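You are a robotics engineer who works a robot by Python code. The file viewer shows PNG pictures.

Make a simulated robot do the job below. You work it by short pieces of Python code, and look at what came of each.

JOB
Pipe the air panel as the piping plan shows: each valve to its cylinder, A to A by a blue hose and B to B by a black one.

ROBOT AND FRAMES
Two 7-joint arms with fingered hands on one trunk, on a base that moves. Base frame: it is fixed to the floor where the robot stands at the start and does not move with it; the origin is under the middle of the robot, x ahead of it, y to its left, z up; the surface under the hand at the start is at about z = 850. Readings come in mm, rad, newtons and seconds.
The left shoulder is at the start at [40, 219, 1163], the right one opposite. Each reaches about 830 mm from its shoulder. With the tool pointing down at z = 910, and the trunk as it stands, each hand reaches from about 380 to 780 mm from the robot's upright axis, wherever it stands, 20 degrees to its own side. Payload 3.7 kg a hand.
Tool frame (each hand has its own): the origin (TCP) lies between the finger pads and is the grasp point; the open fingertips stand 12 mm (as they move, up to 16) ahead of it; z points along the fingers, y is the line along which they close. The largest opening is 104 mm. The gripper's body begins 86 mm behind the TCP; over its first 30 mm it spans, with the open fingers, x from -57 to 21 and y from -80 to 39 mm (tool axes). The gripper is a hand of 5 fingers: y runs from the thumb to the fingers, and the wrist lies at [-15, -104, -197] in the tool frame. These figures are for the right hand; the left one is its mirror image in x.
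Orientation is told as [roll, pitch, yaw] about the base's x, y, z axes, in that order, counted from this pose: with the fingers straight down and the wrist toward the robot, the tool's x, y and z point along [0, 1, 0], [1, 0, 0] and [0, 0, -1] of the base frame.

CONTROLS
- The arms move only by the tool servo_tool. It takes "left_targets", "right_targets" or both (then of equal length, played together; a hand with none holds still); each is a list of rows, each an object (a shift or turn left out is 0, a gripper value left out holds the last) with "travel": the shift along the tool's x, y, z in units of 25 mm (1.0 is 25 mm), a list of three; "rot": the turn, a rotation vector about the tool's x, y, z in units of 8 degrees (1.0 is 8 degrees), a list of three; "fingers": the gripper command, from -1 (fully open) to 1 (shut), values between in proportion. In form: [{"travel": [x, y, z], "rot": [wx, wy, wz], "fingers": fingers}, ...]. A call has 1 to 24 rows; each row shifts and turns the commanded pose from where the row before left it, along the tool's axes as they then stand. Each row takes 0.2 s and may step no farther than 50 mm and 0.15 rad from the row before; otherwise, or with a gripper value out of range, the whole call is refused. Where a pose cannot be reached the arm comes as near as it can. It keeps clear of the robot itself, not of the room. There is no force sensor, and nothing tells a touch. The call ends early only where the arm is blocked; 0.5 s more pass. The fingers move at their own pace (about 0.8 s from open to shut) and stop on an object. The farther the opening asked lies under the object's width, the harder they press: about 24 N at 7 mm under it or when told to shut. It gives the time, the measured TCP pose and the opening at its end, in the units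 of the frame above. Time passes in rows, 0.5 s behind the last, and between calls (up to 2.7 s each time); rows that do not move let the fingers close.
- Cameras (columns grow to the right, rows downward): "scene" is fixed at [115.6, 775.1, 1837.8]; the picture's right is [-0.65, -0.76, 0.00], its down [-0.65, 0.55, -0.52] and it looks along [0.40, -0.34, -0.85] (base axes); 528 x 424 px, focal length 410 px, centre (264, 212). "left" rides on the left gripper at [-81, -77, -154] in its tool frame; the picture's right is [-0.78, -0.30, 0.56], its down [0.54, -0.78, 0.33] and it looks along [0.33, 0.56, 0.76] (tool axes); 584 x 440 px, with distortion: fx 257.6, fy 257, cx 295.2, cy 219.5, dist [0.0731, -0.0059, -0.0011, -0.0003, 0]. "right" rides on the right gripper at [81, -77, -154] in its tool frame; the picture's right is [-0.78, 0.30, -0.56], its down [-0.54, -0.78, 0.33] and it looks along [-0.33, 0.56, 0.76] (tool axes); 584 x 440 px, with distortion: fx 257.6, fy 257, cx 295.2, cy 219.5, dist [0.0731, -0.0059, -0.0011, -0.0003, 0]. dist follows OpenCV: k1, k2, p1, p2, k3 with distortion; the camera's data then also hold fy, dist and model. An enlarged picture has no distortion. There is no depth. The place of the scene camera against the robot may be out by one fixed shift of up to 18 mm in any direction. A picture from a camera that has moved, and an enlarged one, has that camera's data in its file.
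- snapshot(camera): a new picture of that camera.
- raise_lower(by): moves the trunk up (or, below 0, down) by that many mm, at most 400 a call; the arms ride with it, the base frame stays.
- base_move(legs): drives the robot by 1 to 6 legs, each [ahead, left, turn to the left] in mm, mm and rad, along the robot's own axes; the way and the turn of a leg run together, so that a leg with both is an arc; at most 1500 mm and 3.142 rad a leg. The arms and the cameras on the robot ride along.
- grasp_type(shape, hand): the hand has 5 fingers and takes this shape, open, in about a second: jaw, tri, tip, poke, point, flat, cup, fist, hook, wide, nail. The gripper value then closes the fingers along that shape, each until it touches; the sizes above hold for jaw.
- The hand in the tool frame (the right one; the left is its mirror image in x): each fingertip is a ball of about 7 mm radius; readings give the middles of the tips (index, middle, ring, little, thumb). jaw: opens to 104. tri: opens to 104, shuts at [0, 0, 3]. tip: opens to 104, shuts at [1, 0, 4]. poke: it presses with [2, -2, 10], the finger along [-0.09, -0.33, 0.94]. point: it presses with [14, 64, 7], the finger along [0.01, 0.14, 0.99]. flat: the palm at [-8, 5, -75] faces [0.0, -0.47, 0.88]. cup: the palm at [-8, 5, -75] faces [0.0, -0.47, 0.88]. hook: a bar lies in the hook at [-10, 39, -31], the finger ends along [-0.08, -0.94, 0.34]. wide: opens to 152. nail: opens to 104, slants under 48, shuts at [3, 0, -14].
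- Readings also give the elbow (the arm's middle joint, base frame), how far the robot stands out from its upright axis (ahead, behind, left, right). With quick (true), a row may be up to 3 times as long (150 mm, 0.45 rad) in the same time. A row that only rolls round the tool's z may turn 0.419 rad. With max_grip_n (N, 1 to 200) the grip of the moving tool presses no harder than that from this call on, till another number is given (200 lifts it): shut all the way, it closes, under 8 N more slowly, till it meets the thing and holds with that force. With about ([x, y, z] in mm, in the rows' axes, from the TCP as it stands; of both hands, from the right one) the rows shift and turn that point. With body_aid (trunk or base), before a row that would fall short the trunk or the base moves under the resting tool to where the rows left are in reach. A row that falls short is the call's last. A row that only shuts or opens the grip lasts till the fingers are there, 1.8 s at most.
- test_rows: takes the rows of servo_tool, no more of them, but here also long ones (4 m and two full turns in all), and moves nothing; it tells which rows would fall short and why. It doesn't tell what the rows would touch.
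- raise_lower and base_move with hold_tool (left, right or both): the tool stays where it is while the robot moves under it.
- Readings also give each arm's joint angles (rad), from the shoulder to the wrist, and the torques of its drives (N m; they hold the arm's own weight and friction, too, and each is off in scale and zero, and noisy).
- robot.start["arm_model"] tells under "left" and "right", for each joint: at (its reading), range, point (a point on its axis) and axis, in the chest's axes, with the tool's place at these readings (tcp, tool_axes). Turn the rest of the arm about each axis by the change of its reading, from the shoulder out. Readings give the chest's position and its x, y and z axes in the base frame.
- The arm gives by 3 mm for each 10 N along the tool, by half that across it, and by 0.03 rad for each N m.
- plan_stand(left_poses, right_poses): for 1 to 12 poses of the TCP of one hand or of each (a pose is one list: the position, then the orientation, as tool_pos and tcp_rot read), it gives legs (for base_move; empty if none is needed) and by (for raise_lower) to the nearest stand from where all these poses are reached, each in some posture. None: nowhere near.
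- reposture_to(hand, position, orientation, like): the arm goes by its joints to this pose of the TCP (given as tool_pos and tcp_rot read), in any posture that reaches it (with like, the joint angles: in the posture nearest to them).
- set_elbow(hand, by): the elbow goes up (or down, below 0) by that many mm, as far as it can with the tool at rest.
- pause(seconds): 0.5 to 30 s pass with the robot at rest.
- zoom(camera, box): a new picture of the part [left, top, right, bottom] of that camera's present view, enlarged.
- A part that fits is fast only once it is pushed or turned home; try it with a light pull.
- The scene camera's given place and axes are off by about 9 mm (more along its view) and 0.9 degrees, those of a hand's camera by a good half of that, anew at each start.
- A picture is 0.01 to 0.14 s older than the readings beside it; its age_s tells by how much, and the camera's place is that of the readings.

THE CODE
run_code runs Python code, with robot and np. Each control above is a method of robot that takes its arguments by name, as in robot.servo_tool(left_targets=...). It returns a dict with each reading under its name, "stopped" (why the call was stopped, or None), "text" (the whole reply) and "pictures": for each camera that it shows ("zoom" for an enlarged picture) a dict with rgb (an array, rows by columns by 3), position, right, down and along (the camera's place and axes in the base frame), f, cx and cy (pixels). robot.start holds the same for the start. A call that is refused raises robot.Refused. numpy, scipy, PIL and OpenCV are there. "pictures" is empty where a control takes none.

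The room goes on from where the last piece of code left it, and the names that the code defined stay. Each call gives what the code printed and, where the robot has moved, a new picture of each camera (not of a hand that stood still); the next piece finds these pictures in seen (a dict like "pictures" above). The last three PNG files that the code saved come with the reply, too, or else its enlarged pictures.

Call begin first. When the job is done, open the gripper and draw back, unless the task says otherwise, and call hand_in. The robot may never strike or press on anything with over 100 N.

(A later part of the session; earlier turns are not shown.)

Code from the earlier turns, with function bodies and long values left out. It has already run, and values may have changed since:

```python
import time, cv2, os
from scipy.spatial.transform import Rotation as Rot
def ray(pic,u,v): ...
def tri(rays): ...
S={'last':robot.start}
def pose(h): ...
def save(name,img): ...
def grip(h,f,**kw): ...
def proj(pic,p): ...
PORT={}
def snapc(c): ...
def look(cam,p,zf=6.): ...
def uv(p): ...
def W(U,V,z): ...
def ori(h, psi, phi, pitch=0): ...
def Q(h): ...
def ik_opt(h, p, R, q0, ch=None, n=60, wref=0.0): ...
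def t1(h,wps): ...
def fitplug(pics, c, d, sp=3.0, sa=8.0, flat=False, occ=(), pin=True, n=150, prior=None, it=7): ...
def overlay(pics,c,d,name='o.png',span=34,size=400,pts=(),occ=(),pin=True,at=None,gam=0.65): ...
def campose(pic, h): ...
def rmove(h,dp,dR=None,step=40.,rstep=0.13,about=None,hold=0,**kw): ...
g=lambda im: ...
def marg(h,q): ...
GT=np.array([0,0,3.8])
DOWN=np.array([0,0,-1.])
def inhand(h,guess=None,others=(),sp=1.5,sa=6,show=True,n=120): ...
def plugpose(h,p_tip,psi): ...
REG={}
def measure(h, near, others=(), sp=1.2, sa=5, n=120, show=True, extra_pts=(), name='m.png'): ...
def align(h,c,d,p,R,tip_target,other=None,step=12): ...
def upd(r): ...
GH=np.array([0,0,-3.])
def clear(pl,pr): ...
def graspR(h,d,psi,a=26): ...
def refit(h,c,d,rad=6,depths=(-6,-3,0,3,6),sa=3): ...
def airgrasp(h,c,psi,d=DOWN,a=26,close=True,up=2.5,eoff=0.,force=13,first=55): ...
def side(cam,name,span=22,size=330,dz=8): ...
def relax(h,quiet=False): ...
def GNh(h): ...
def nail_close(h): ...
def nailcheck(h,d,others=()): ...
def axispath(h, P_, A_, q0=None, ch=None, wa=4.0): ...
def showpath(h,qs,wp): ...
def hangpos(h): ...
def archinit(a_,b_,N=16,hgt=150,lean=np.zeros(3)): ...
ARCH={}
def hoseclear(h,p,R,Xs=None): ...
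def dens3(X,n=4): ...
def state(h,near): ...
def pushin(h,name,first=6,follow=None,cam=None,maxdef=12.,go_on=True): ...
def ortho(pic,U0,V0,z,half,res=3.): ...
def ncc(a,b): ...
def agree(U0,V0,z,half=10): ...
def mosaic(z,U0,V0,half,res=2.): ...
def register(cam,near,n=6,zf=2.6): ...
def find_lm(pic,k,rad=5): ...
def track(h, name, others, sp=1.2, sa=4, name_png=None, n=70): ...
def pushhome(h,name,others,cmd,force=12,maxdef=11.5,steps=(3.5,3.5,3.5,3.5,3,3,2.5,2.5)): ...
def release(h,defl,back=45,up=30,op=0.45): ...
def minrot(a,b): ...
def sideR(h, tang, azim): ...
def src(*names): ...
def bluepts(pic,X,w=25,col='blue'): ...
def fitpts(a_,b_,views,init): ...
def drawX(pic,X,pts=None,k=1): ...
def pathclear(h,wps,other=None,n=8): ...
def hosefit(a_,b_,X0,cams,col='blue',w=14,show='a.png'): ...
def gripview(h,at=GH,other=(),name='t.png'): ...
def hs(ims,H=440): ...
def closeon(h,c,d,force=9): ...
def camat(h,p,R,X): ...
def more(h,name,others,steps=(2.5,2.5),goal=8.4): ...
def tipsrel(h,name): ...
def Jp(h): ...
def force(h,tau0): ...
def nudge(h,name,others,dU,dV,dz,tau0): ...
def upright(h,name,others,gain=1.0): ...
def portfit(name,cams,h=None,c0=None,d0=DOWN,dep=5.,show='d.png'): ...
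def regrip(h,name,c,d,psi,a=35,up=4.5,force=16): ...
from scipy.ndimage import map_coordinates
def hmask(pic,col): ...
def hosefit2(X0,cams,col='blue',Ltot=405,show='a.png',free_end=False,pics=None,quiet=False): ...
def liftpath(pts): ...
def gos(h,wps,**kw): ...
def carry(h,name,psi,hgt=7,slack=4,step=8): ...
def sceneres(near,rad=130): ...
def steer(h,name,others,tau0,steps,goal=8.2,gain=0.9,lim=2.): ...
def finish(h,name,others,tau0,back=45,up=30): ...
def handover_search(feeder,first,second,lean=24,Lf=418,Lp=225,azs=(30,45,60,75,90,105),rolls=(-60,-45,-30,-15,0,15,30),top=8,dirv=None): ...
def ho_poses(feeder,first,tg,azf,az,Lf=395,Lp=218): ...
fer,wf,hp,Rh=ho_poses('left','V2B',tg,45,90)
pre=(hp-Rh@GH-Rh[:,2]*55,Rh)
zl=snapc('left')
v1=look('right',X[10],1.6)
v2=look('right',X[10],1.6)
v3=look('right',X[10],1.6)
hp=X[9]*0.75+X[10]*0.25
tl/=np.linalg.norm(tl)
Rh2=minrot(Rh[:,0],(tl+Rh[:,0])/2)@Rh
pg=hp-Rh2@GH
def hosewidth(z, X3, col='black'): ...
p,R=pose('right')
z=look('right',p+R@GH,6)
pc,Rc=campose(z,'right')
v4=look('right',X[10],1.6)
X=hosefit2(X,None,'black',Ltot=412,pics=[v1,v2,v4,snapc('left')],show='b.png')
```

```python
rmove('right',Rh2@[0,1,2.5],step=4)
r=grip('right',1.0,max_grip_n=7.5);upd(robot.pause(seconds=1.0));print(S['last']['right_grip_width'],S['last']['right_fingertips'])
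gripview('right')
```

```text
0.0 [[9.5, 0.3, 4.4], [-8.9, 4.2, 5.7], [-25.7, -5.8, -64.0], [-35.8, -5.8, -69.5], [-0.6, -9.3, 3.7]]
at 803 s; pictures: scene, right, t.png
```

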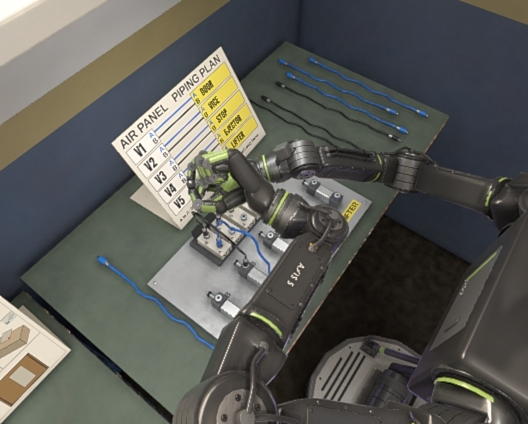

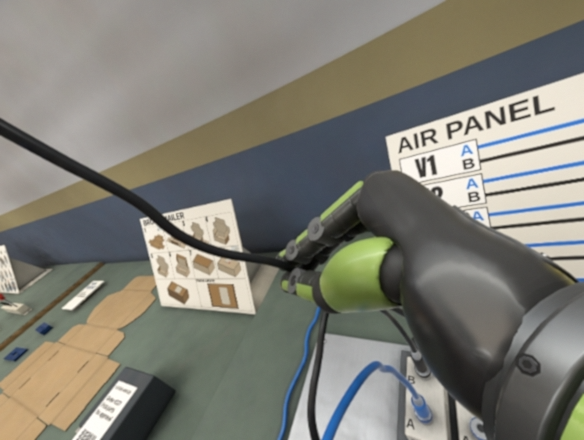

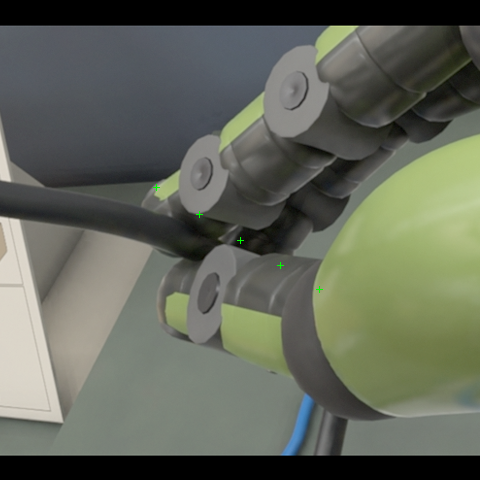

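```python
p,R=pose('left');up=(p+R[:,0]*55,R);print(t1('left',[up]))
grip('left',0.45,max_grip_n=6);upd(robot.pause(seconds=0.6));a1=g(snapc('left')['rgb'])
gos('left',[up],step=12);upd(robot.pause(seconds=1.5))
save('a.png',hs([a1,g(look('scene',W(560,500,1050),2.5)['rgb'])]))
```

```text
every row is in reach
left at [ 438.3  638.  1376.1] err [-0.73 -0.15 -1.26] [ 0.28 -0.04  0.23] w 30.5
at 812 s; pictures: scene, left, a.png
```

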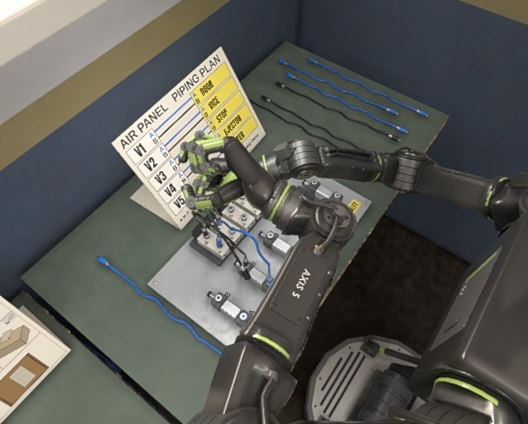

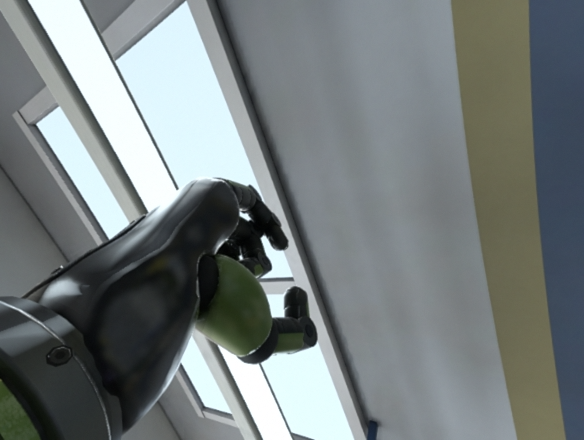

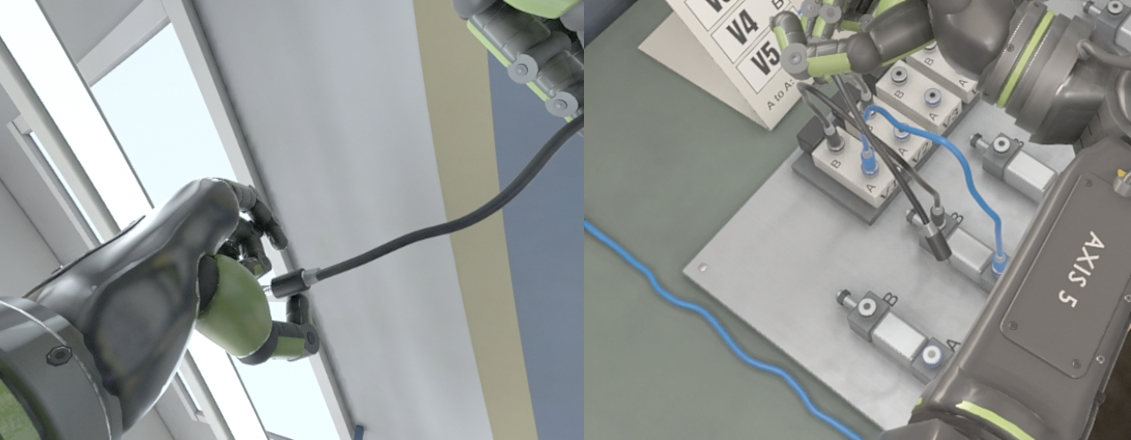

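```python
Rg=graspR('left',DOWN,15,46)
wps=[(W(570,610,1330),ori('left',-20,-40)),(W(540,650,1210),ori('left',0,5)),(W(500,600,1080),Rg)]
print(pathclear('left',wps))
upd(robot.grasp_type(shape='tri',hand='left'));grip('left',0.25)
gos('left',wps,step=35,rstep=0.13);relax('left')
zl=look('left',W(510,490,1030),2.);zs=look('scene',W(510,490,1030),4);save('a.png',hs([g(zl['rgb']),g(zs['rgb'])]))
```

```text
[(81, 161), (150, 226), (179, 150)]
left at [ 348.1  700.9 1080.2] err [-0.44 -1.52 -0.2 ] [-0.06  0.36 -0.22] w 40.0
left relax [ 1.54  1.52 -1.62  2.18  1.25 -0.54  1.36] -> [ 0.91  1.51 -0.96  2.18  1.26 -0.58  1.33] aim [ 0.55  1.47 -0.59  2.17  1.26 -0.61  1.31] dz -25
at 823 s; pictures: scene, left, a.png
```

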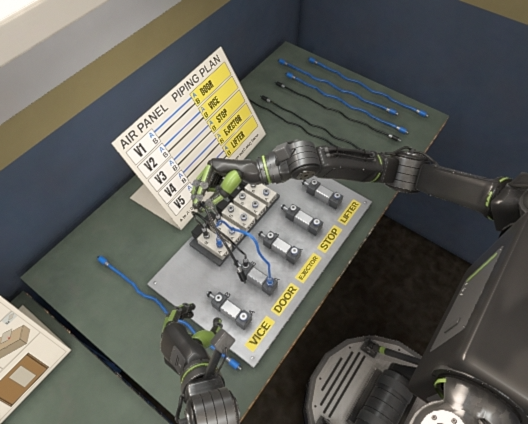

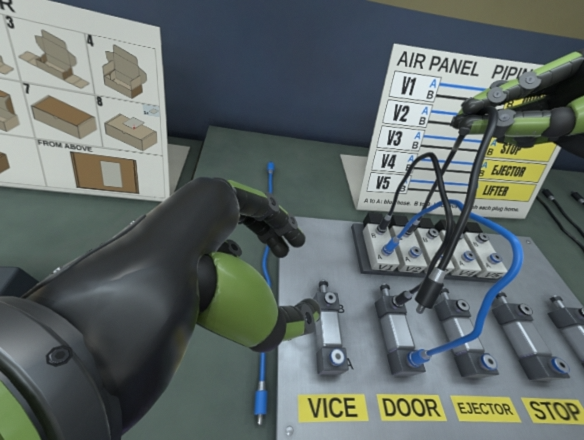

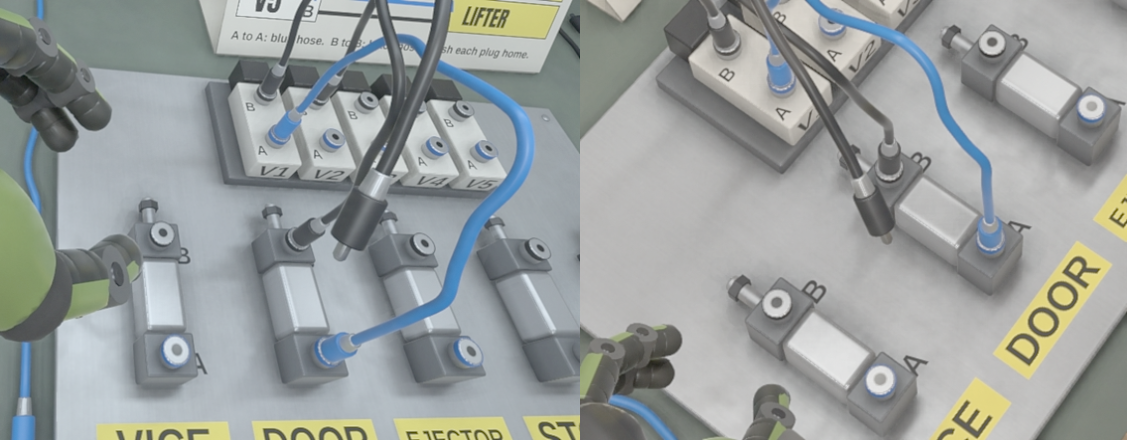

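```python
def pickfit(zl,ul,zs,us,ul2,us2,cams):
    k=zl['rgb'].shape[0]/440;w0=int(zl['rgb'].shape[1]*440/zl['rgb'].shape[0]);k2=zs['rgb'].shape[0]/440
    c,e=tri([ray(zl,ul[0]*k,ul[1]*k),ray(zs,(us[0]-w0)*k2,us[1]*k2)]);c2,e2=tri([ray(zl,ul2[0]*k,ul2[1]*k),ray(zs,(us2[0]-w0)*k2,us2[1]*k2)])
    d=(c-c2)/np.linalg.norm(c-c2);print(uv(c),np.round(e,1),uv(d))
    pics=[look(cam,c,6) for cam in cams];c,d,s=fitplug(pics,c,d,sp=2.5,sa=10);print(uv(c),uv(d),s);overlay(pics,c,d,name='f.png');return c,d
c,d=pickfit(zl,(359,221),zs,(874,215),(376,180),(861,183),['left','scene'])
print(uv(pose('right')[0]))
```

```text
[ 489.83  496.71 1079.63] [0.1 0.1] [-0.74  0.37 -0.57]
[ 492.98  493.26 1075.76] [-0.59  0.21 -0.78] [0.38, 0.44]
[ 635.26  445.45 1152.5 ]
at 823 s; pictures: f.png
```

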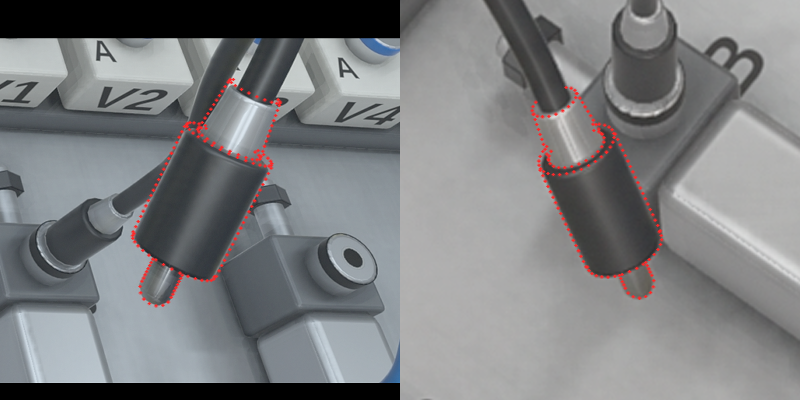

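```python
pR,RR=pose('right');print(uv(RR[:,0]),uv(RR[:,2]))
for yaw in (0,-15,-25):
    dR=Rot.from_euler('z',yaw,degrees=True).as_matrix()@Rot.from_rotvec(W(-0.5,-0.866,0)*np.radians(28)).as_matrix();w=(W(634,443,1143),dR@RR)
    cn=w[0]+dR@(c-pR);print(yaw,t1('right',[w]),hoseclear('right',*w),uv(cn).round(),uv(dR@d))
yaw=-20;dR=Rot.from_euler('z',yaw,degrees=True).as_matrix()@Rot.from_rotvec(W(-0.5,-0.866,0)*np.radians(28)).as_matrix();w=(W(634,443,1143),dR@RR)
gos('right',[w],step=8,rstep=0.04);upd(robot.pause(seconds=1.5));cn=w[0]+dR@(c-pR)
zl=look('left',cn,2.);zs=look('scene',cn,4);save('a.png',hs([g(zl['rgb']),g(zs['rgb'])]))
```

```text
[-0.16  0.4   0.9 ] [ 0.1   0.92 -0.39]
0 every row is in reach [ 28  56  50  88  76  38  37  71  86 110 124 122] [ 538.  464. 1006.] [-0.2  -0.01 -0.98]
-15 every row is in reach [ 28  57  52  89  74  35  24  53  62  87 117 108] [ 547.  488. 1006.] [-0.2   0.04 -0.98]
-25 every row is in reach [ 28  57  52  89  66  34  20  43  49  75 118 104] [ 556.  503. 1006.] [-0.19  0.07 -0.98]
right at [ 516.1  576.1 1142.7] err [-1.76  1.53  0.3 ] [ 0.13  0.11 -0.13] w 0.0
at 828 s; pictures: scene, right, a.png
```

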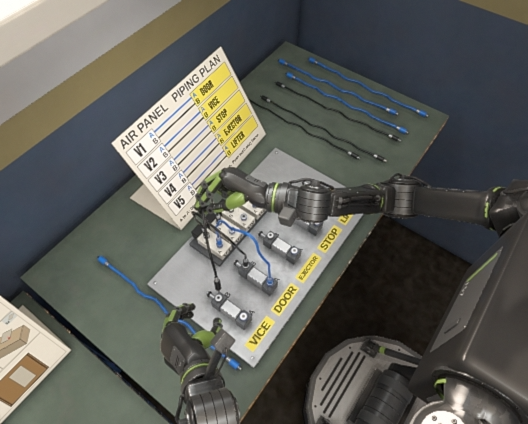

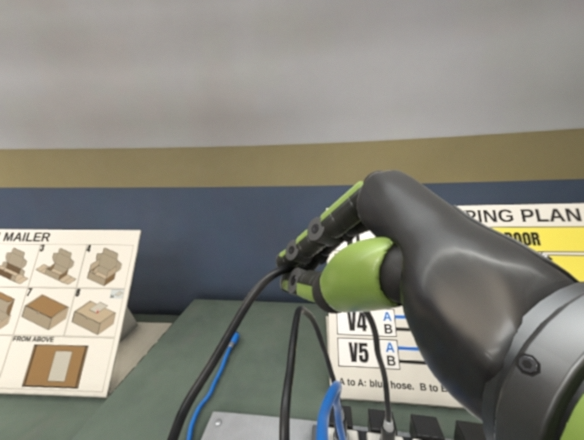

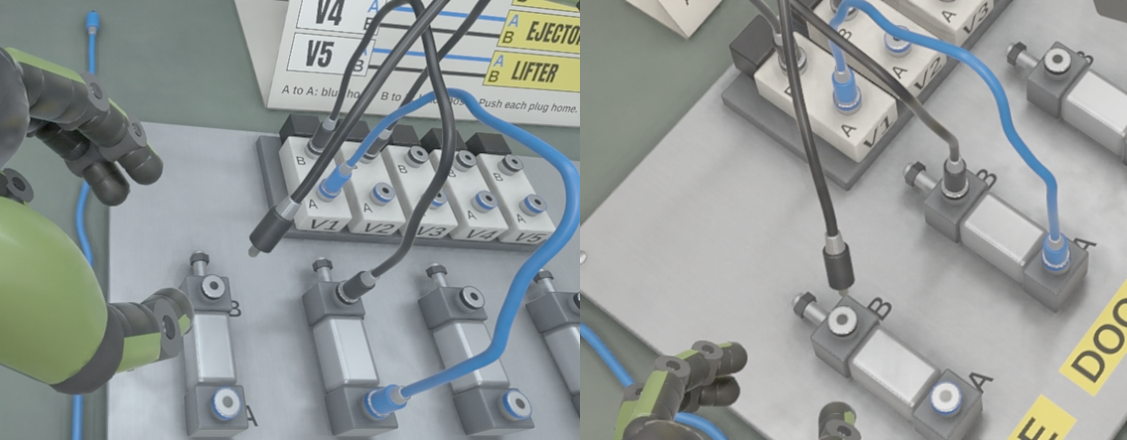

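```python
c,d=pickfit(zl,(269,232),zs,(839,269),(290,206),(833,238),['left','scene'])
def testgrasp(h,c,d,name,psis):
    sg=1 if h=='left' else -1
    for psi in psis:
        Rg=graspR(h,d,psi,46);Ri=graspR(h,DOWN,psi,34);pi_=PORT[name]+[0,0,15]-Ri@GT;e=Rg@np.array([-sg*np.cos(.8),0,np.sin(.8)])
        wps=[(c-e*45-Rg@GT,Rg),(c-Rg@GT,Rg),(pi_,Ri)]
        print(psi,t1(h,wps)[:110],pathclear(h,wps),[round(marg(h,ik_opt(h,*w,Q(h))[0]),2) for w in wps[1:]])
testgrasp('left',c,d,'viceB',(-10,10,25,40))
```

```text
[ 533.08  526.27 1027.99] [0.8 0.8] [-0.53  0.48 -0.7 ]
[ 534.72  525.09 1029.62] [-0.35  0.3  -0.89] [0.26, 0.51]
-10 every row is in reach [(130, 110), (88, 72), (86, 72)] [np.float64(0.8), np.float64(0.81)]
10 every row is in reach [(88, 111), (52, 72), (52, 72)] [np.float64(0.62), np.float64(0.61)]
25 every row is in reach [(54, 109), (26, 72), (26, 56)] [np.float64(0.49), np.float64(0.51)]
40 every row is in reach [(19, 101), (5, 61), (5, 35)] [np.float64(0.42), np.float64(0.46)]
at 828 s; pictures: scene, f.png
```

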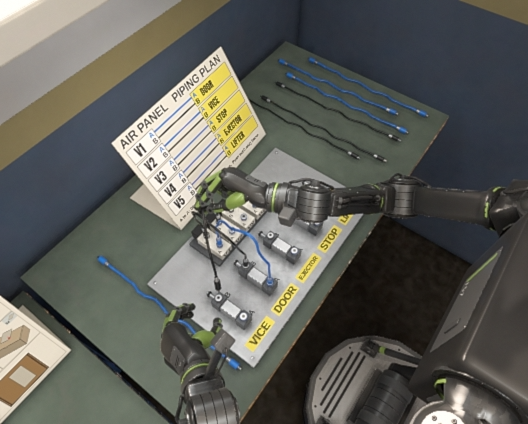

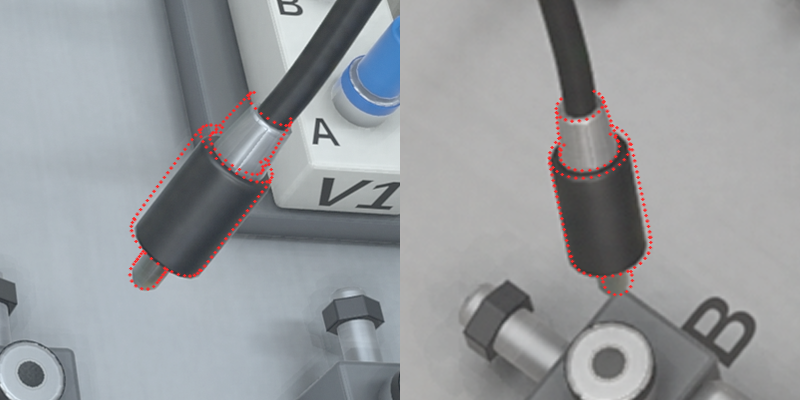

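```python
z,c,d,s=refit('left',c,d,6,(-16,-8,0,8,16),sa=6);print(uv(c),uv(d),s)
res=airgrasp('left',c,0,d,a=46,eoff=-0.3,up=2.0,force=9,first=50)
```

```text
[ 537.77  521.27 1022.24] [-0.36  0.33 -0.87] [0.46]
left at [ 395.4  678.8 1039.8] err [0.05 1.22 2.05] [-0.13 -0.14 -0.15] w 40.0
[ 537.01  521.14 1013.53] [-0.37  0.35 -0.86] [0.55]
[ 536.81  522.25 1013.56] [-0.38  0.36 -0.86] [0.54]
off e,y,d [-1.8 -1.  -4. ] [0.59]
off e,y,d [-0.1 -0.2  0.1] [0.58]
[[-8.8, 7.9, 3.0], [9.1, 6.4, 3.5], [25.3, -3.1, -65.1], [36.6, -4.5, -71.4], [0.1, -14.1, 3.8]]
left in hand [ 0.18 -1.97  7.03] [ 0.69 -0.02  0.73] a=43.4 [0.49] w 4.7
at 838 s; pictures: scene, left, o.png, ih_left.png
```

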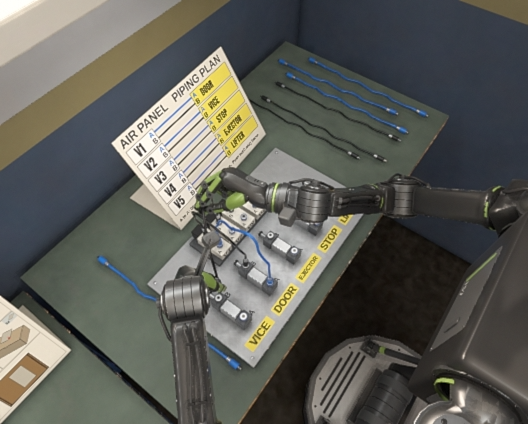

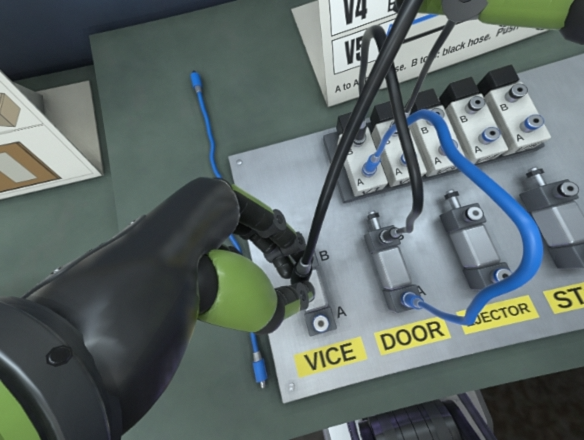

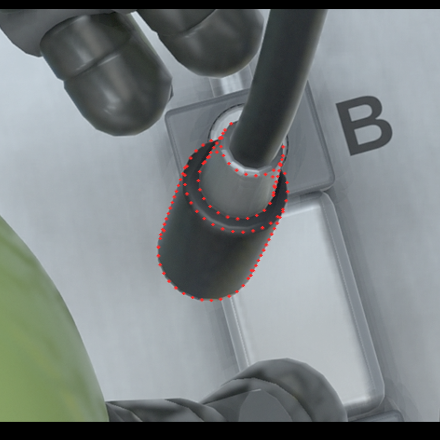

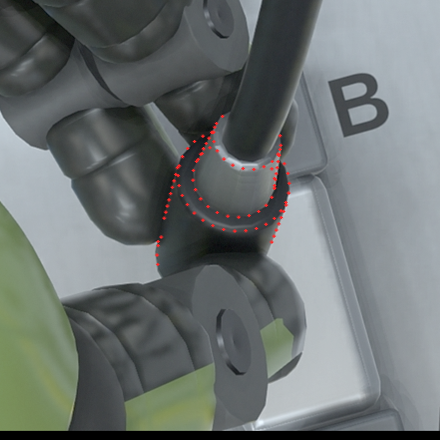

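```python
upd(robot.pause(seconds=1));z,c,d=inhand('left',sp=1.5,sa=5);print(S['last']['left_fingertips'])
grip('right',0.4,max_grip_n=8)
pR,RR=pose('right');w1=(pR-RR[:,2]*45+[0,0,8],RR);print(pathclear('right',[w1]));gos('right',[w1],step=15)
z,c,d=inhand('left',sp=1.5,sa=5);print(S['last']['left_fingertips'])
```

```text
left in hand [ 0.35 -1.82  7.06] [ 0.68 -0.02  0.73] a=42.7 [0.48] w 5.4
[[-8.8, 7.9, 3.0], [9.1, 6.4, 3.5], [25.3, -3.1, -65.1], [36.6, -4.5, -71.4], [0.1, -14.1, 3.8]]
[(66, 20)]
right at [ 496.1  543.  1173.7] err [ 0.95  0.76 -1.01] [-0.09  0.06 -0.07] w 30.0
left in hand [ 0.54 -1.61  7.44] [ 0.67 -0.01  0.74] a=42.2 [0.49] w 5.1
[[-8.0, 7.0, 4.0], [9.1, 6.4, 3.5], [25.3, -3.1, -65.1], [36.6, -4.5, -71.4], [0.1, -14.1, 3.8]]
at 841 s; pictures: scene, right, ih_left.png
```

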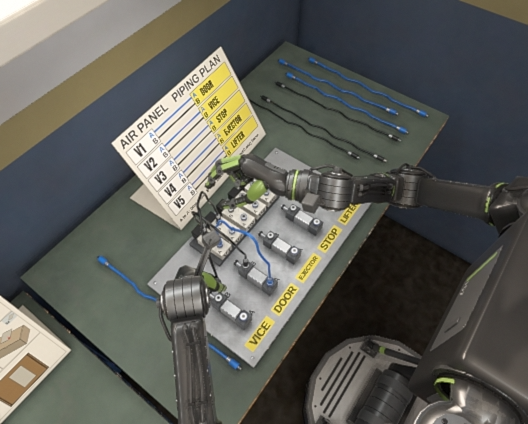

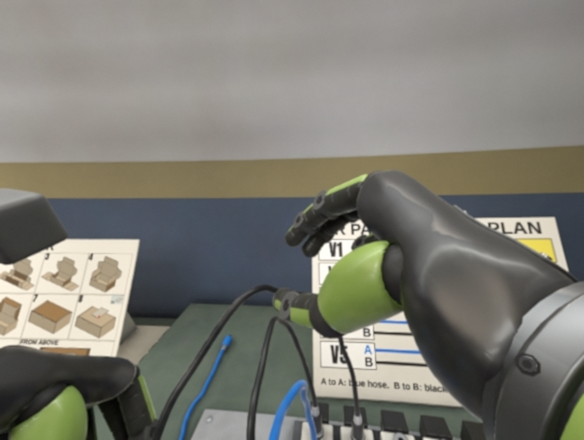

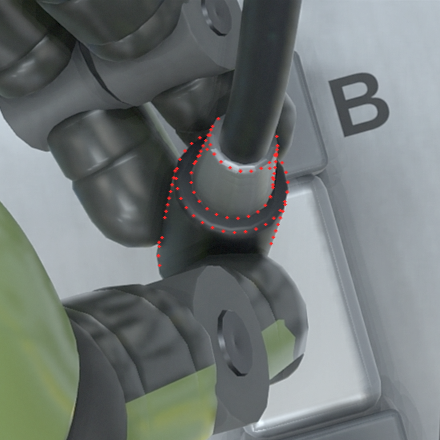

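```python
near=PORT['viceB'];pg,Rg=plugpose('left',near+[0,0,8],5);print(pathclear('left',[(pg,Rg)]))
p,R=pose('left');gos('left',[(pg+[0,0,20],Rg),(pg,Rg)],step=12,rstep=0.06)
z,c,d=inhand('left',sp=1.5,sa=6);print(S['last']['left_fingertips'])
wr=[(W(590,330,1160),ori('right',10,65)),(W(585,345,1020),ori('right',15,68))];print(camat('right',*wr[-1],near),pathclear('right',wr))
gos('right',wr,step=30)
c,d,p,R=measure('left',near,['right'])
```

```text
[(88, 74)]
left at [420.1 636.4 938.4] err [-0.66  0.55 -1.28] [-0.02  0.09 -0.1 ] w 5.8
left in hand [ 1.07 -2.18  7.48] [ 0.69 -0.11  0.71] a=44.1 [0.45] w 5.8
[[-9.0, 7.5, 3.7], [9.1, 6.4, 3.5], [25.3, -3.1, -65.1], [36.6, -4.5, -71.4], [0.1, -14.1, 3.8]]
(array([241., 300.]), array([ 540.,  216., 1153.]), 392) [(143, 55), (165, 59)]
right at [ 489.4  470.9 1022.1] err [-0.06  0.05 -2.1 ] [ 0.48 -0.07  0.47] w 29.9
 reg left [-0.27  1.36  0.04] ['pviceB', 'viceA', 'pviceA', 'v1A', 'v1B', 'v2A'] res 3.1
 reg right [-0.03 -0.47 -2.48] ['viceA', 'pviceA', 'v1A', 'lvice1'] res 1.1
left in hand [-1.2  -2.61  4.79] [ 0.68 -0.    0.74] [0.42, 0.28] w 4.3 | tip-port [-0.2   0.57 12.  ] tilt [0.8 0.6]
at 847 s; pictures: scene, right, left, ih_left.png, m.png
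```

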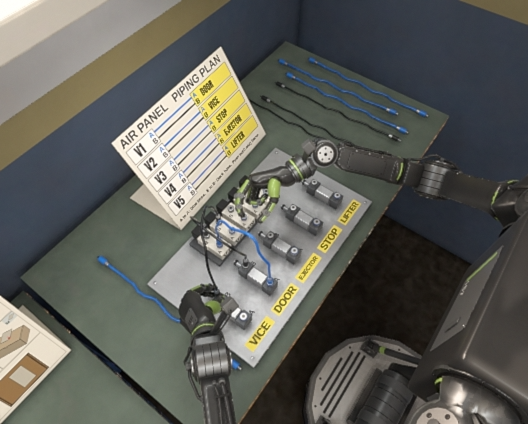

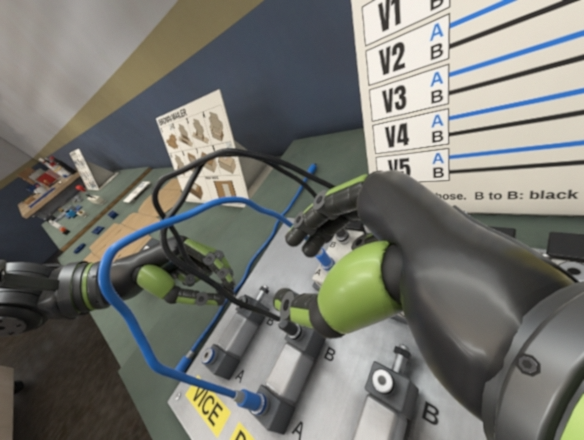

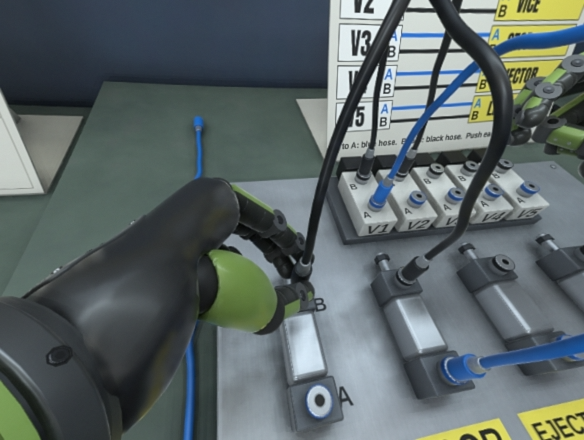

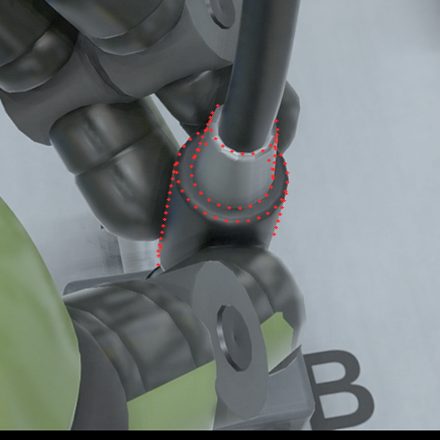

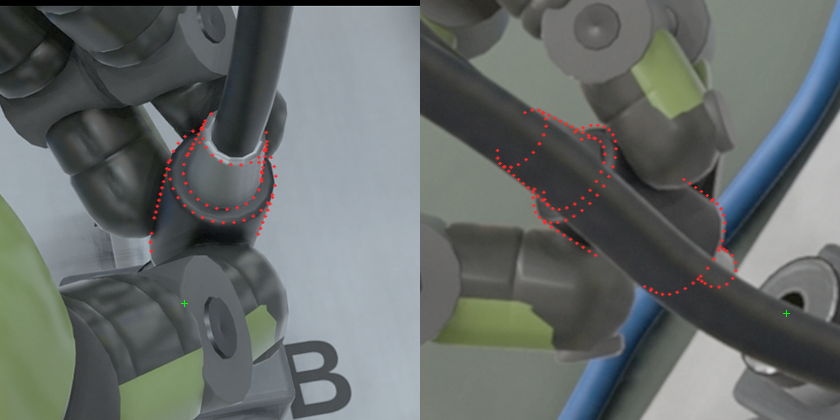

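```python
def sight(h,p,R,X):
    sg=1 if h=='right' else -1;o=p+R@np.array([81*sg,-77,-154]);Y=np.vstack([dens3(x,6) for x in ARCH.values()]);best=1e9
    for T in (X,X+[0,0,15],X+[0,0,35]):
        v=T-o;L=np.linalg.norm(v);v/=L;t=(Y-o)@v;m=(t>0)&(t<L-25)
        if m.any():best=min(best,((np.linalg.norm(np.cross(Y[m]-o,v),axis=1)-3)*L/np.maximum(t[m],1)).min())
    return round(best)
for U in (540,555,570,600,615):
    w=(W(U,345,1020),ori('right',15,68));print(U,sight('right',*w,near),camat('right',*w,near),hoseclear('right',*w).min())
```

```text
540 16 (array([258., 273.]), array([ 495.,  216., 1153.]), 396) 63
555 9 (array([253., 282.]), array([ 510.,  216., 1153.]), 394) 63
570 2 (array([247., 291.]), array([ 525.,  216., 1153.]), 393) 65
600 2 (array([235., 310.]), array([ 555.,  216., 1153.]), 392) 54
615 8 (array([228., 320.]), array([ 570.,  216., 1153.]), 392) 49
at 847 s; pictures: none, as the robot has not moved
```

```python
gos('right',[(W(535,345,1015),ori('right',12,68))],step=25)
c,d,p,R=measure('left',near,['right']);print(S['last']['left_fingertips'])
```

```text
right at [ 439.4  458.9 1015.6] err [ 1.3   0.49 -0.6 ] [-0.24 -0.05 -0.12] w 29.9
 reg left [-0.35  1.32 -0.02] ['pviceB', 'viceA', 'pviceA', 'v1A', 'v1B', 'v2A'] res 3.3
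 reg right [ 1.53 -0.19 -1.28] ['viceB', 'lvice0', 'lvice1', 'ldoor0'] res 1.4
left in hand [-1.28 -2.68  4.53] [ 0.66 -0.04  0.75] [0.43, 0.36] w 5.9 | tip-port [-1.27  0.02 12.26] tilt [-1.2 -0.7]
[[-9.0, 7.5, 3.7], [9.1, 6.4, 3.5], [25.3, -3.1, -65.1], [36.6, -4.5, -71.4], [0.1, -14.1, 3.8]]
at 848 s; pictures: scene, right, m.png
```

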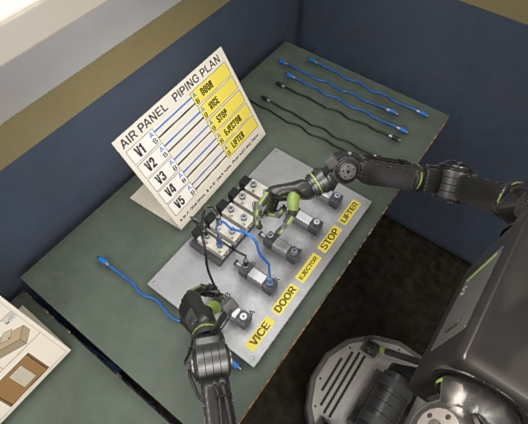

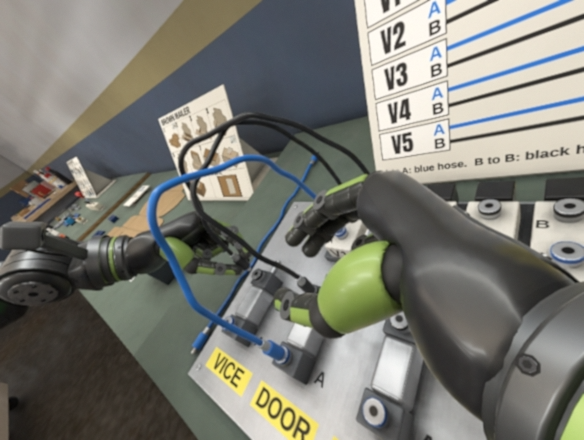

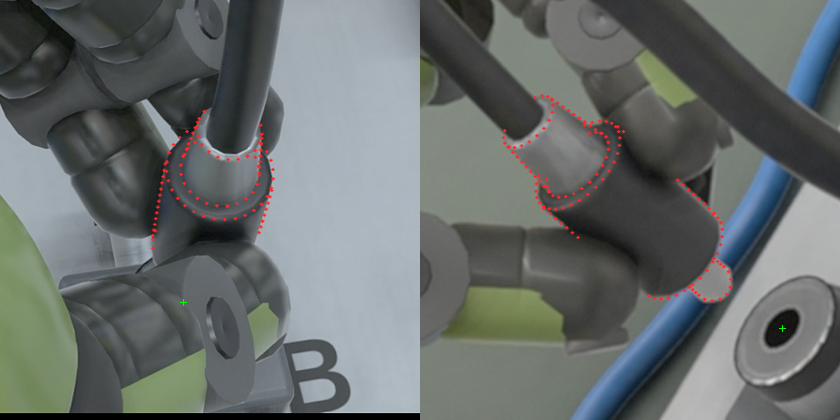

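```python
align('left',c,d,p,R,near+[0,0,3])
c,d,p,R=measure('left',near,['right'])
t,cmd=pushin('left','viceB',go_on=False);tau0=np.array(S['last']['left_joint torques'][:4])
save('t.png',side('right','viceB'));tipsrel('left','viceB')
```

```text
reg left [ 0.22  1.54 -0.68] ['pviceB', 'viceA', 'pviceA', 'v1A', 'v1B', 'v2A'] res 2.4
 reg right [ 1.59 -0.73 -0.61] ['lvice0', 'lvice1', 'ldoor0'] res 1.4
left in hand [-1.65 -2.32  4.41] [ 0.66 -0.03  0.75] [0.42, 0.35] w 5.8 | tip-port [ 0.72 -0.67  2.9 ] tilt [ 0.1 -0.1]
 centred [-0.3   0.16  1.37] 2
cmd -4.6 [ 0.56 -0.8  -2.47] [8.67, 6.54, 4.28, 2.5] 6.3
first step: not clearly in
index [11.5 -5.3 23.3] r 12.7
middle [ 8.6  8.7 11.9] r 12.2
ring [-7.6 65.2 52. ] r 65.6
little [-10.   77.7  49.2] r 78.3
thumb [-11.2  -0.4  18.1] r 11.2
at 851 s; pictures: scene, left, m.png, _s.png, t.png
```

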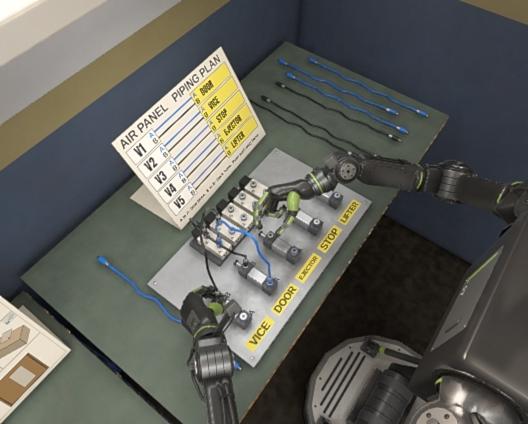

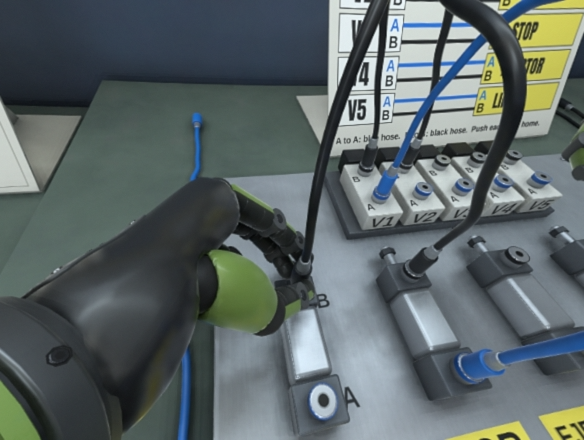

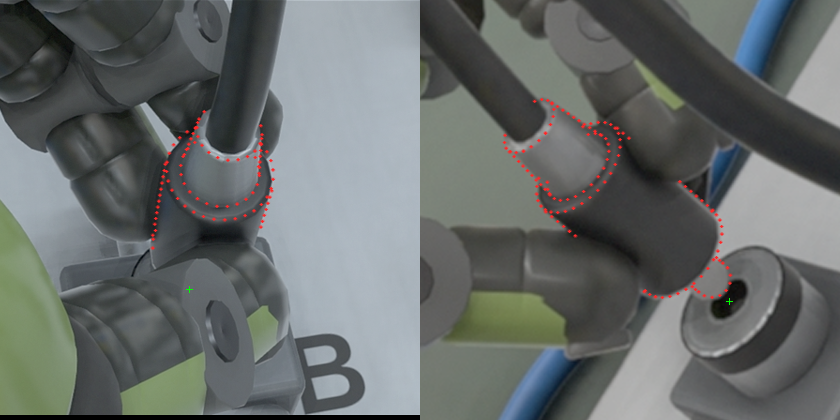

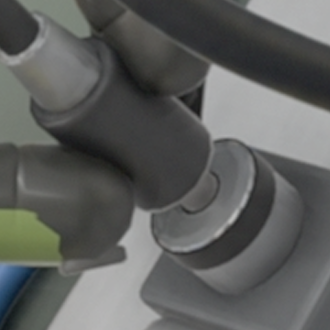

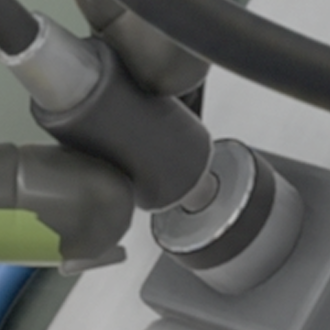

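```python
S['defl']=2.1
dep=steer('left','viceB',['right'],tau0,(3,2.5,2),goal=5.3,gain=0.6,lim=1.2)
def loosen(h,name,others,dep=6):
    rmove(h,[0,0,max(0,S['defl']-2.5)],step=3);grip(h,0.6,max_grip_n=10);upd(robot.pause(seconds=0.5))
    return portfit(name,[h]+list(others),h,dep=dep)
if dep>4.3:
    c,d=loosen('left','viceB',['right'])
    regrip('left','viceB',c,d,5,a=35,up=4.5,force=16)
    dep=steer('left','viceB',['right'],S['tau0'],(3.5,3.5,3,2.5,2.5,2),gain=0.5,lim=1.2)
```

```text
[-0.  0.] 3 defl 3.7 depth 2.3 tilt [-0.5  0.2] a 42 mid 11.2 [0.4, 0.32] 6.3 F [ 2. -1. -3.]
[-0.  0.] 2.5 defl 4.3 depth 3.1 tilt [-0.4  0.6] a 42 mid 9.7 [0.4, 0.3] 6.3 F [ 0.  1. -4.]
[-0.  0.] 2 defl 6.0 depth 3.6 tilt [0.1 0.5] a 42 mid 8.8 [0.39, 0.29] 6.1 F [ 2. -1. -6.]
at 853 s; pictures: scene, m.png
```

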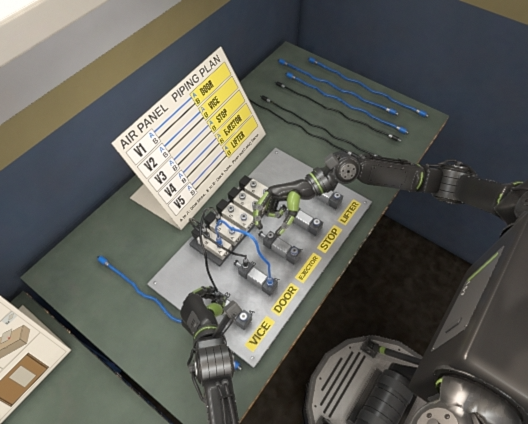

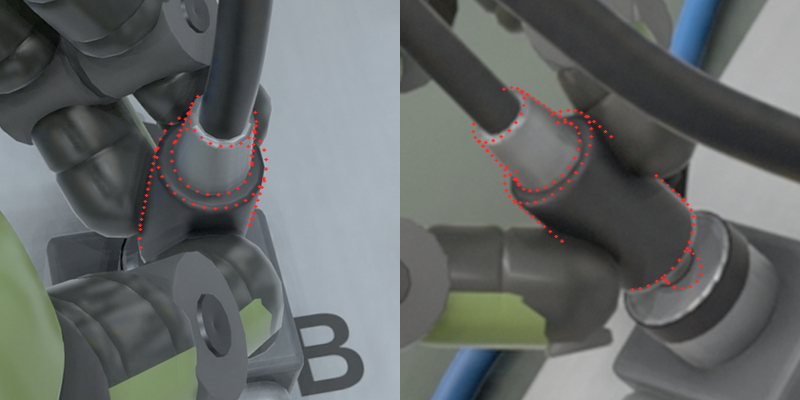

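```python
REG['right']=np.array([1.53,-0.19,-1.28]);S['regt_right']=tuple(np.round(pose('right')[0]/4))
nudge('left','viceB',['right'],0,0,2.5,tau0)
c,d=loosen('left','viceB',['right'],5)
```

```text
(0, 0, 2.5) defl 6.7 depth 4.4 tilt [-0.6  0.7] a 43 c [-3.7 -2.5  2.5] [0.39, 0.3] 6.5 F [ 2. -3. -8.]
viceB depth 4.3 tilt [-0.7 -0.2] [0.44, 0.35]
at 856 s; pictures: scene, left, m.png, d.png
```

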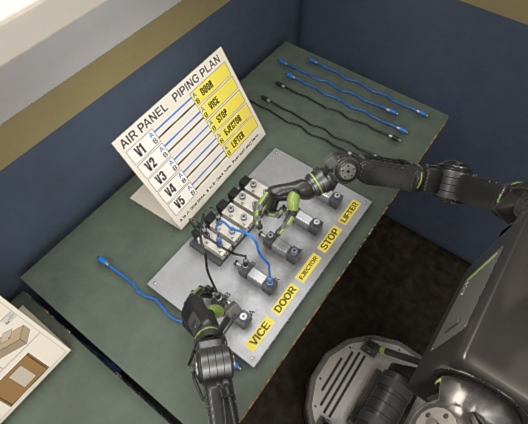

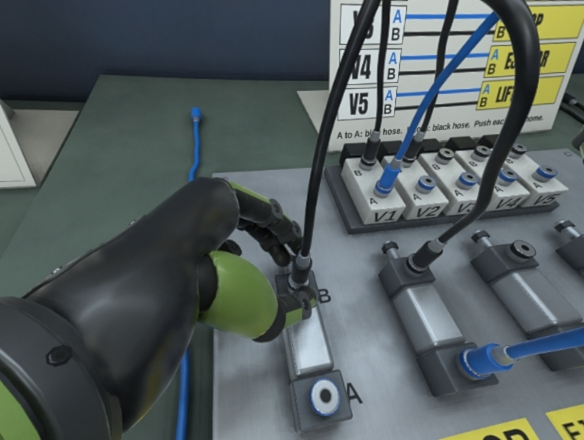

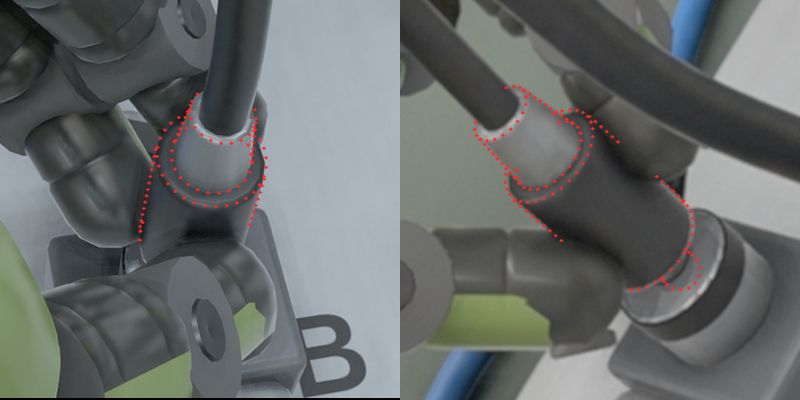

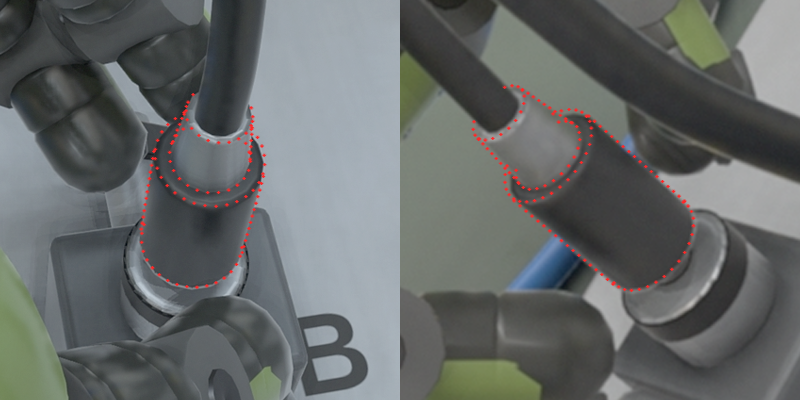

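```python
regrip('left','viceB',c,d,5,a=35,up=4.0,force=16)
dep=steer('left','viceB',['right'],S['tau0'],(3.5,3.5,3,2.5,2.5,2,2),gain=0.5,lim=1.2,goal=8.0)
```

```text
off [-0.5  0.4 -0.6]
off [0.7 0.1 0.1]
index [10.8 -5.9 24.3] r 12.3
middle [10.5  8.4 14.1] r 13.4
ring [-9.9 59.8 62. ] r 60.7
little [-11.   71.8  58.5] r 72.6
thumb [-10.4   1.1  20.1] r 10.4
[-0. -0.] 3.5 defl 4.2 depth 4.2 tilt [-2.6 -3.4] a 32 mid 13.6 [0.42, 0.3] 8.2 F [ 4. -3. -7.]
[-0.5 -0.6] 3.5 defl 7.2 depth 4.3 tilt [-3.2 -2.7] a 33 mid 13.2 [0.41, 0.29] 7.3 F [  4.  -4. -12.]
[-0.6 -0.5] 3 defl 8.7 depth 4.6 tilt [-3.7 -2. ] a 34 mid 13.7 [0.4, 0.28] 7.7 F [  2.  -4. -14.]
[-0.6 -0.4] 2.5 defl 8.1 depth 7.4 tilt [-3.2 -2.3] a 33 mid 10.6 [0.4, 0.26] 7.7 F [ -0.  -3. -13.]
[-0.6 -0.4] 2.5 defl 9.9 depth 8.9 tilt [-2.9 -2.7] a 33 mid 8.6 [0.41, 0.24] 7.7 F [  2.  -3. -16.]
at 864 s; pictures: scene, left, m.png
```

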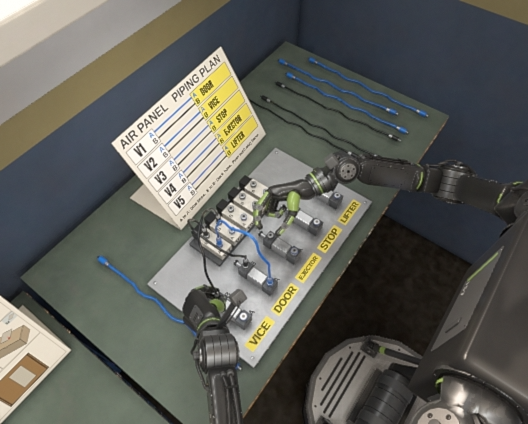

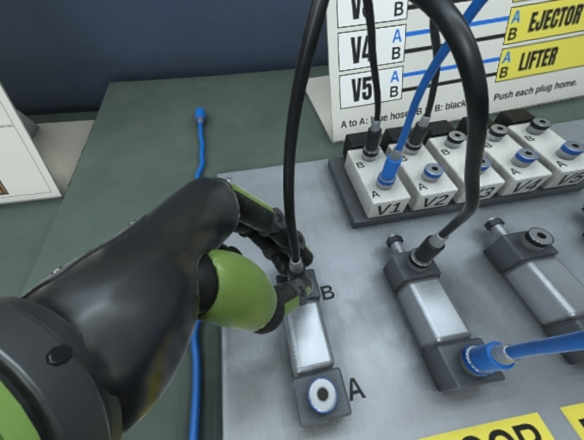

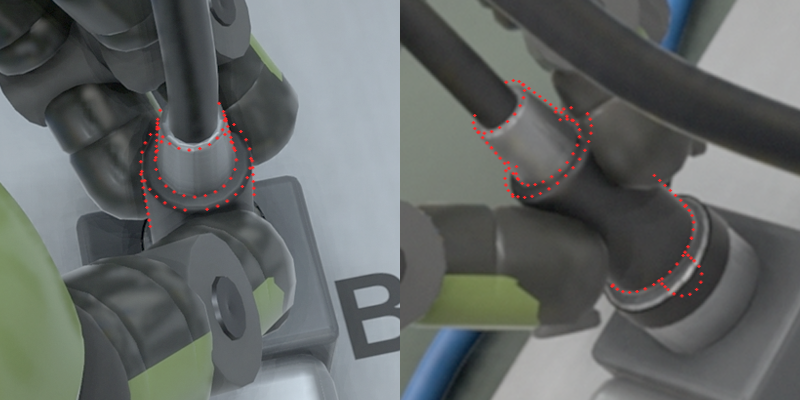

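```python
finish('left','viceB',['right'],S['tau0'])
save('t.png',side('right','viceB'))
```

```text
(0, 0, 2) defl 11.6 depth 7.9 tilt [-1.  -2.9] a 33 c [1.1 0.3 3.5] [0.38, 0.26] 8.2 F [  2.  -3. -18.]
(0, 0, np.float64(-15.600000000000023)) defl -2.5 depth 9.3 tilt [ 1.1 -2.6] a 32 c [3.3 1.4 5.7] [0.39, 0.25] 7.4 F [-4. -0.  5.]
viceB depth 9.0 tilt [ 1.7 -2.5] [0.47, 0.36]
at 871 s; pictures: scene, left, d.png, _s.png, t.png
```

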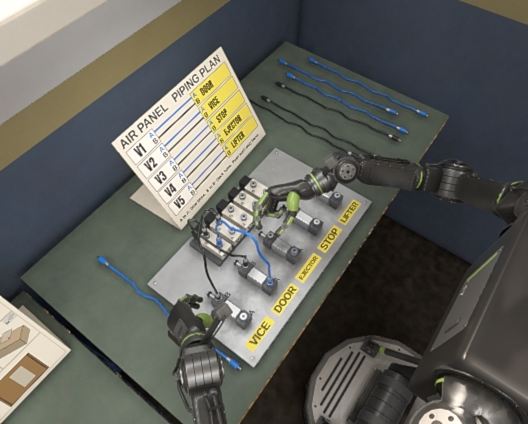

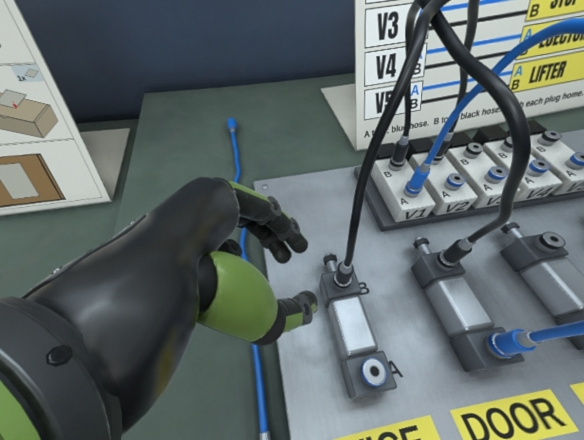

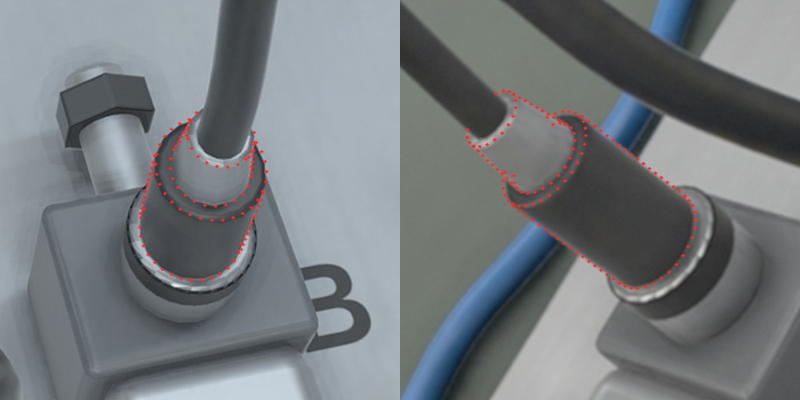

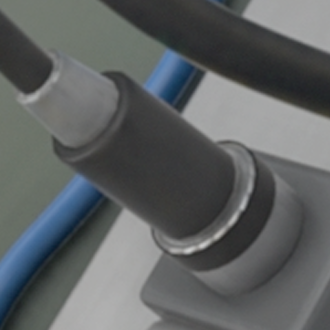

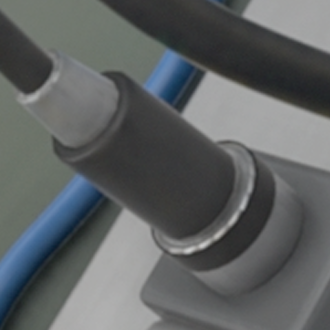

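```python
gos('left',[(W(520,610,1050),ori('left',15,40))],step=30)
gos('right',[(W(540,300,1080),ori('right',5,60))],step=30)
def newarch(key,a,b,col,cams=('scene','right','left'),hgt=150,lean=np.zeros(3),show='a.png'):
    A,B=PORT[a]+[0,0,33],PORT[b]+[0,0,33];ARCH[key]=hosefit2(np.vstack([A,archinit(A,B,hgt=hgt,lean=lean),B]),cams,col,show=show)
newarch('2B','V2B','viceB','black',hgt=160)
ARCH['1B']=hosefit2(ARCH['1B'],['scene','right','left'],'black',show='b.png')
```

```text
left at [ 366.   714.1 1050.4] err [-1.19 -0.37 -0.4 ] [ 0.2  -0.02  0.18] w 27.9
right at [ 456.8  417.2 1078.9] err [-0.83 -0.43  1.1 ] [0.03 0.31 0.1 ] w 29.9
[[686, 358, 944], [682, 365, 969], [681, 373, 994], [676, 386, 1014], [668, 401, 1034], [661, 415, 1054], [651, 430, 1071], [632, 444, 1084], [612, 459, 1089], [596, 478, 1087], [588, 498, 1076], [579, 509, 1056], [573, 515, 1033], [565, 519, 1010], [558, 520, 985], [553, 520, 961], [554, 518, 936]]
[[686, 408, 944], [689, 414, 968], [692, 421, 992], [691, 430, 1015], [683, 442, 1036], [670, 449, 1055], [650, 452, 1071], [628, 457, 1084], [603, 459, 1092], [578, 458, 1097], [557, 455, 1083], [546, 456, 1058], [542, 451, 1033], [543, 437, 1010], [542, 425, 986], [548, 417, 962], [554, 413, 936]]
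at 873 s; pictures: scene, right, left, a.png, b.png
```

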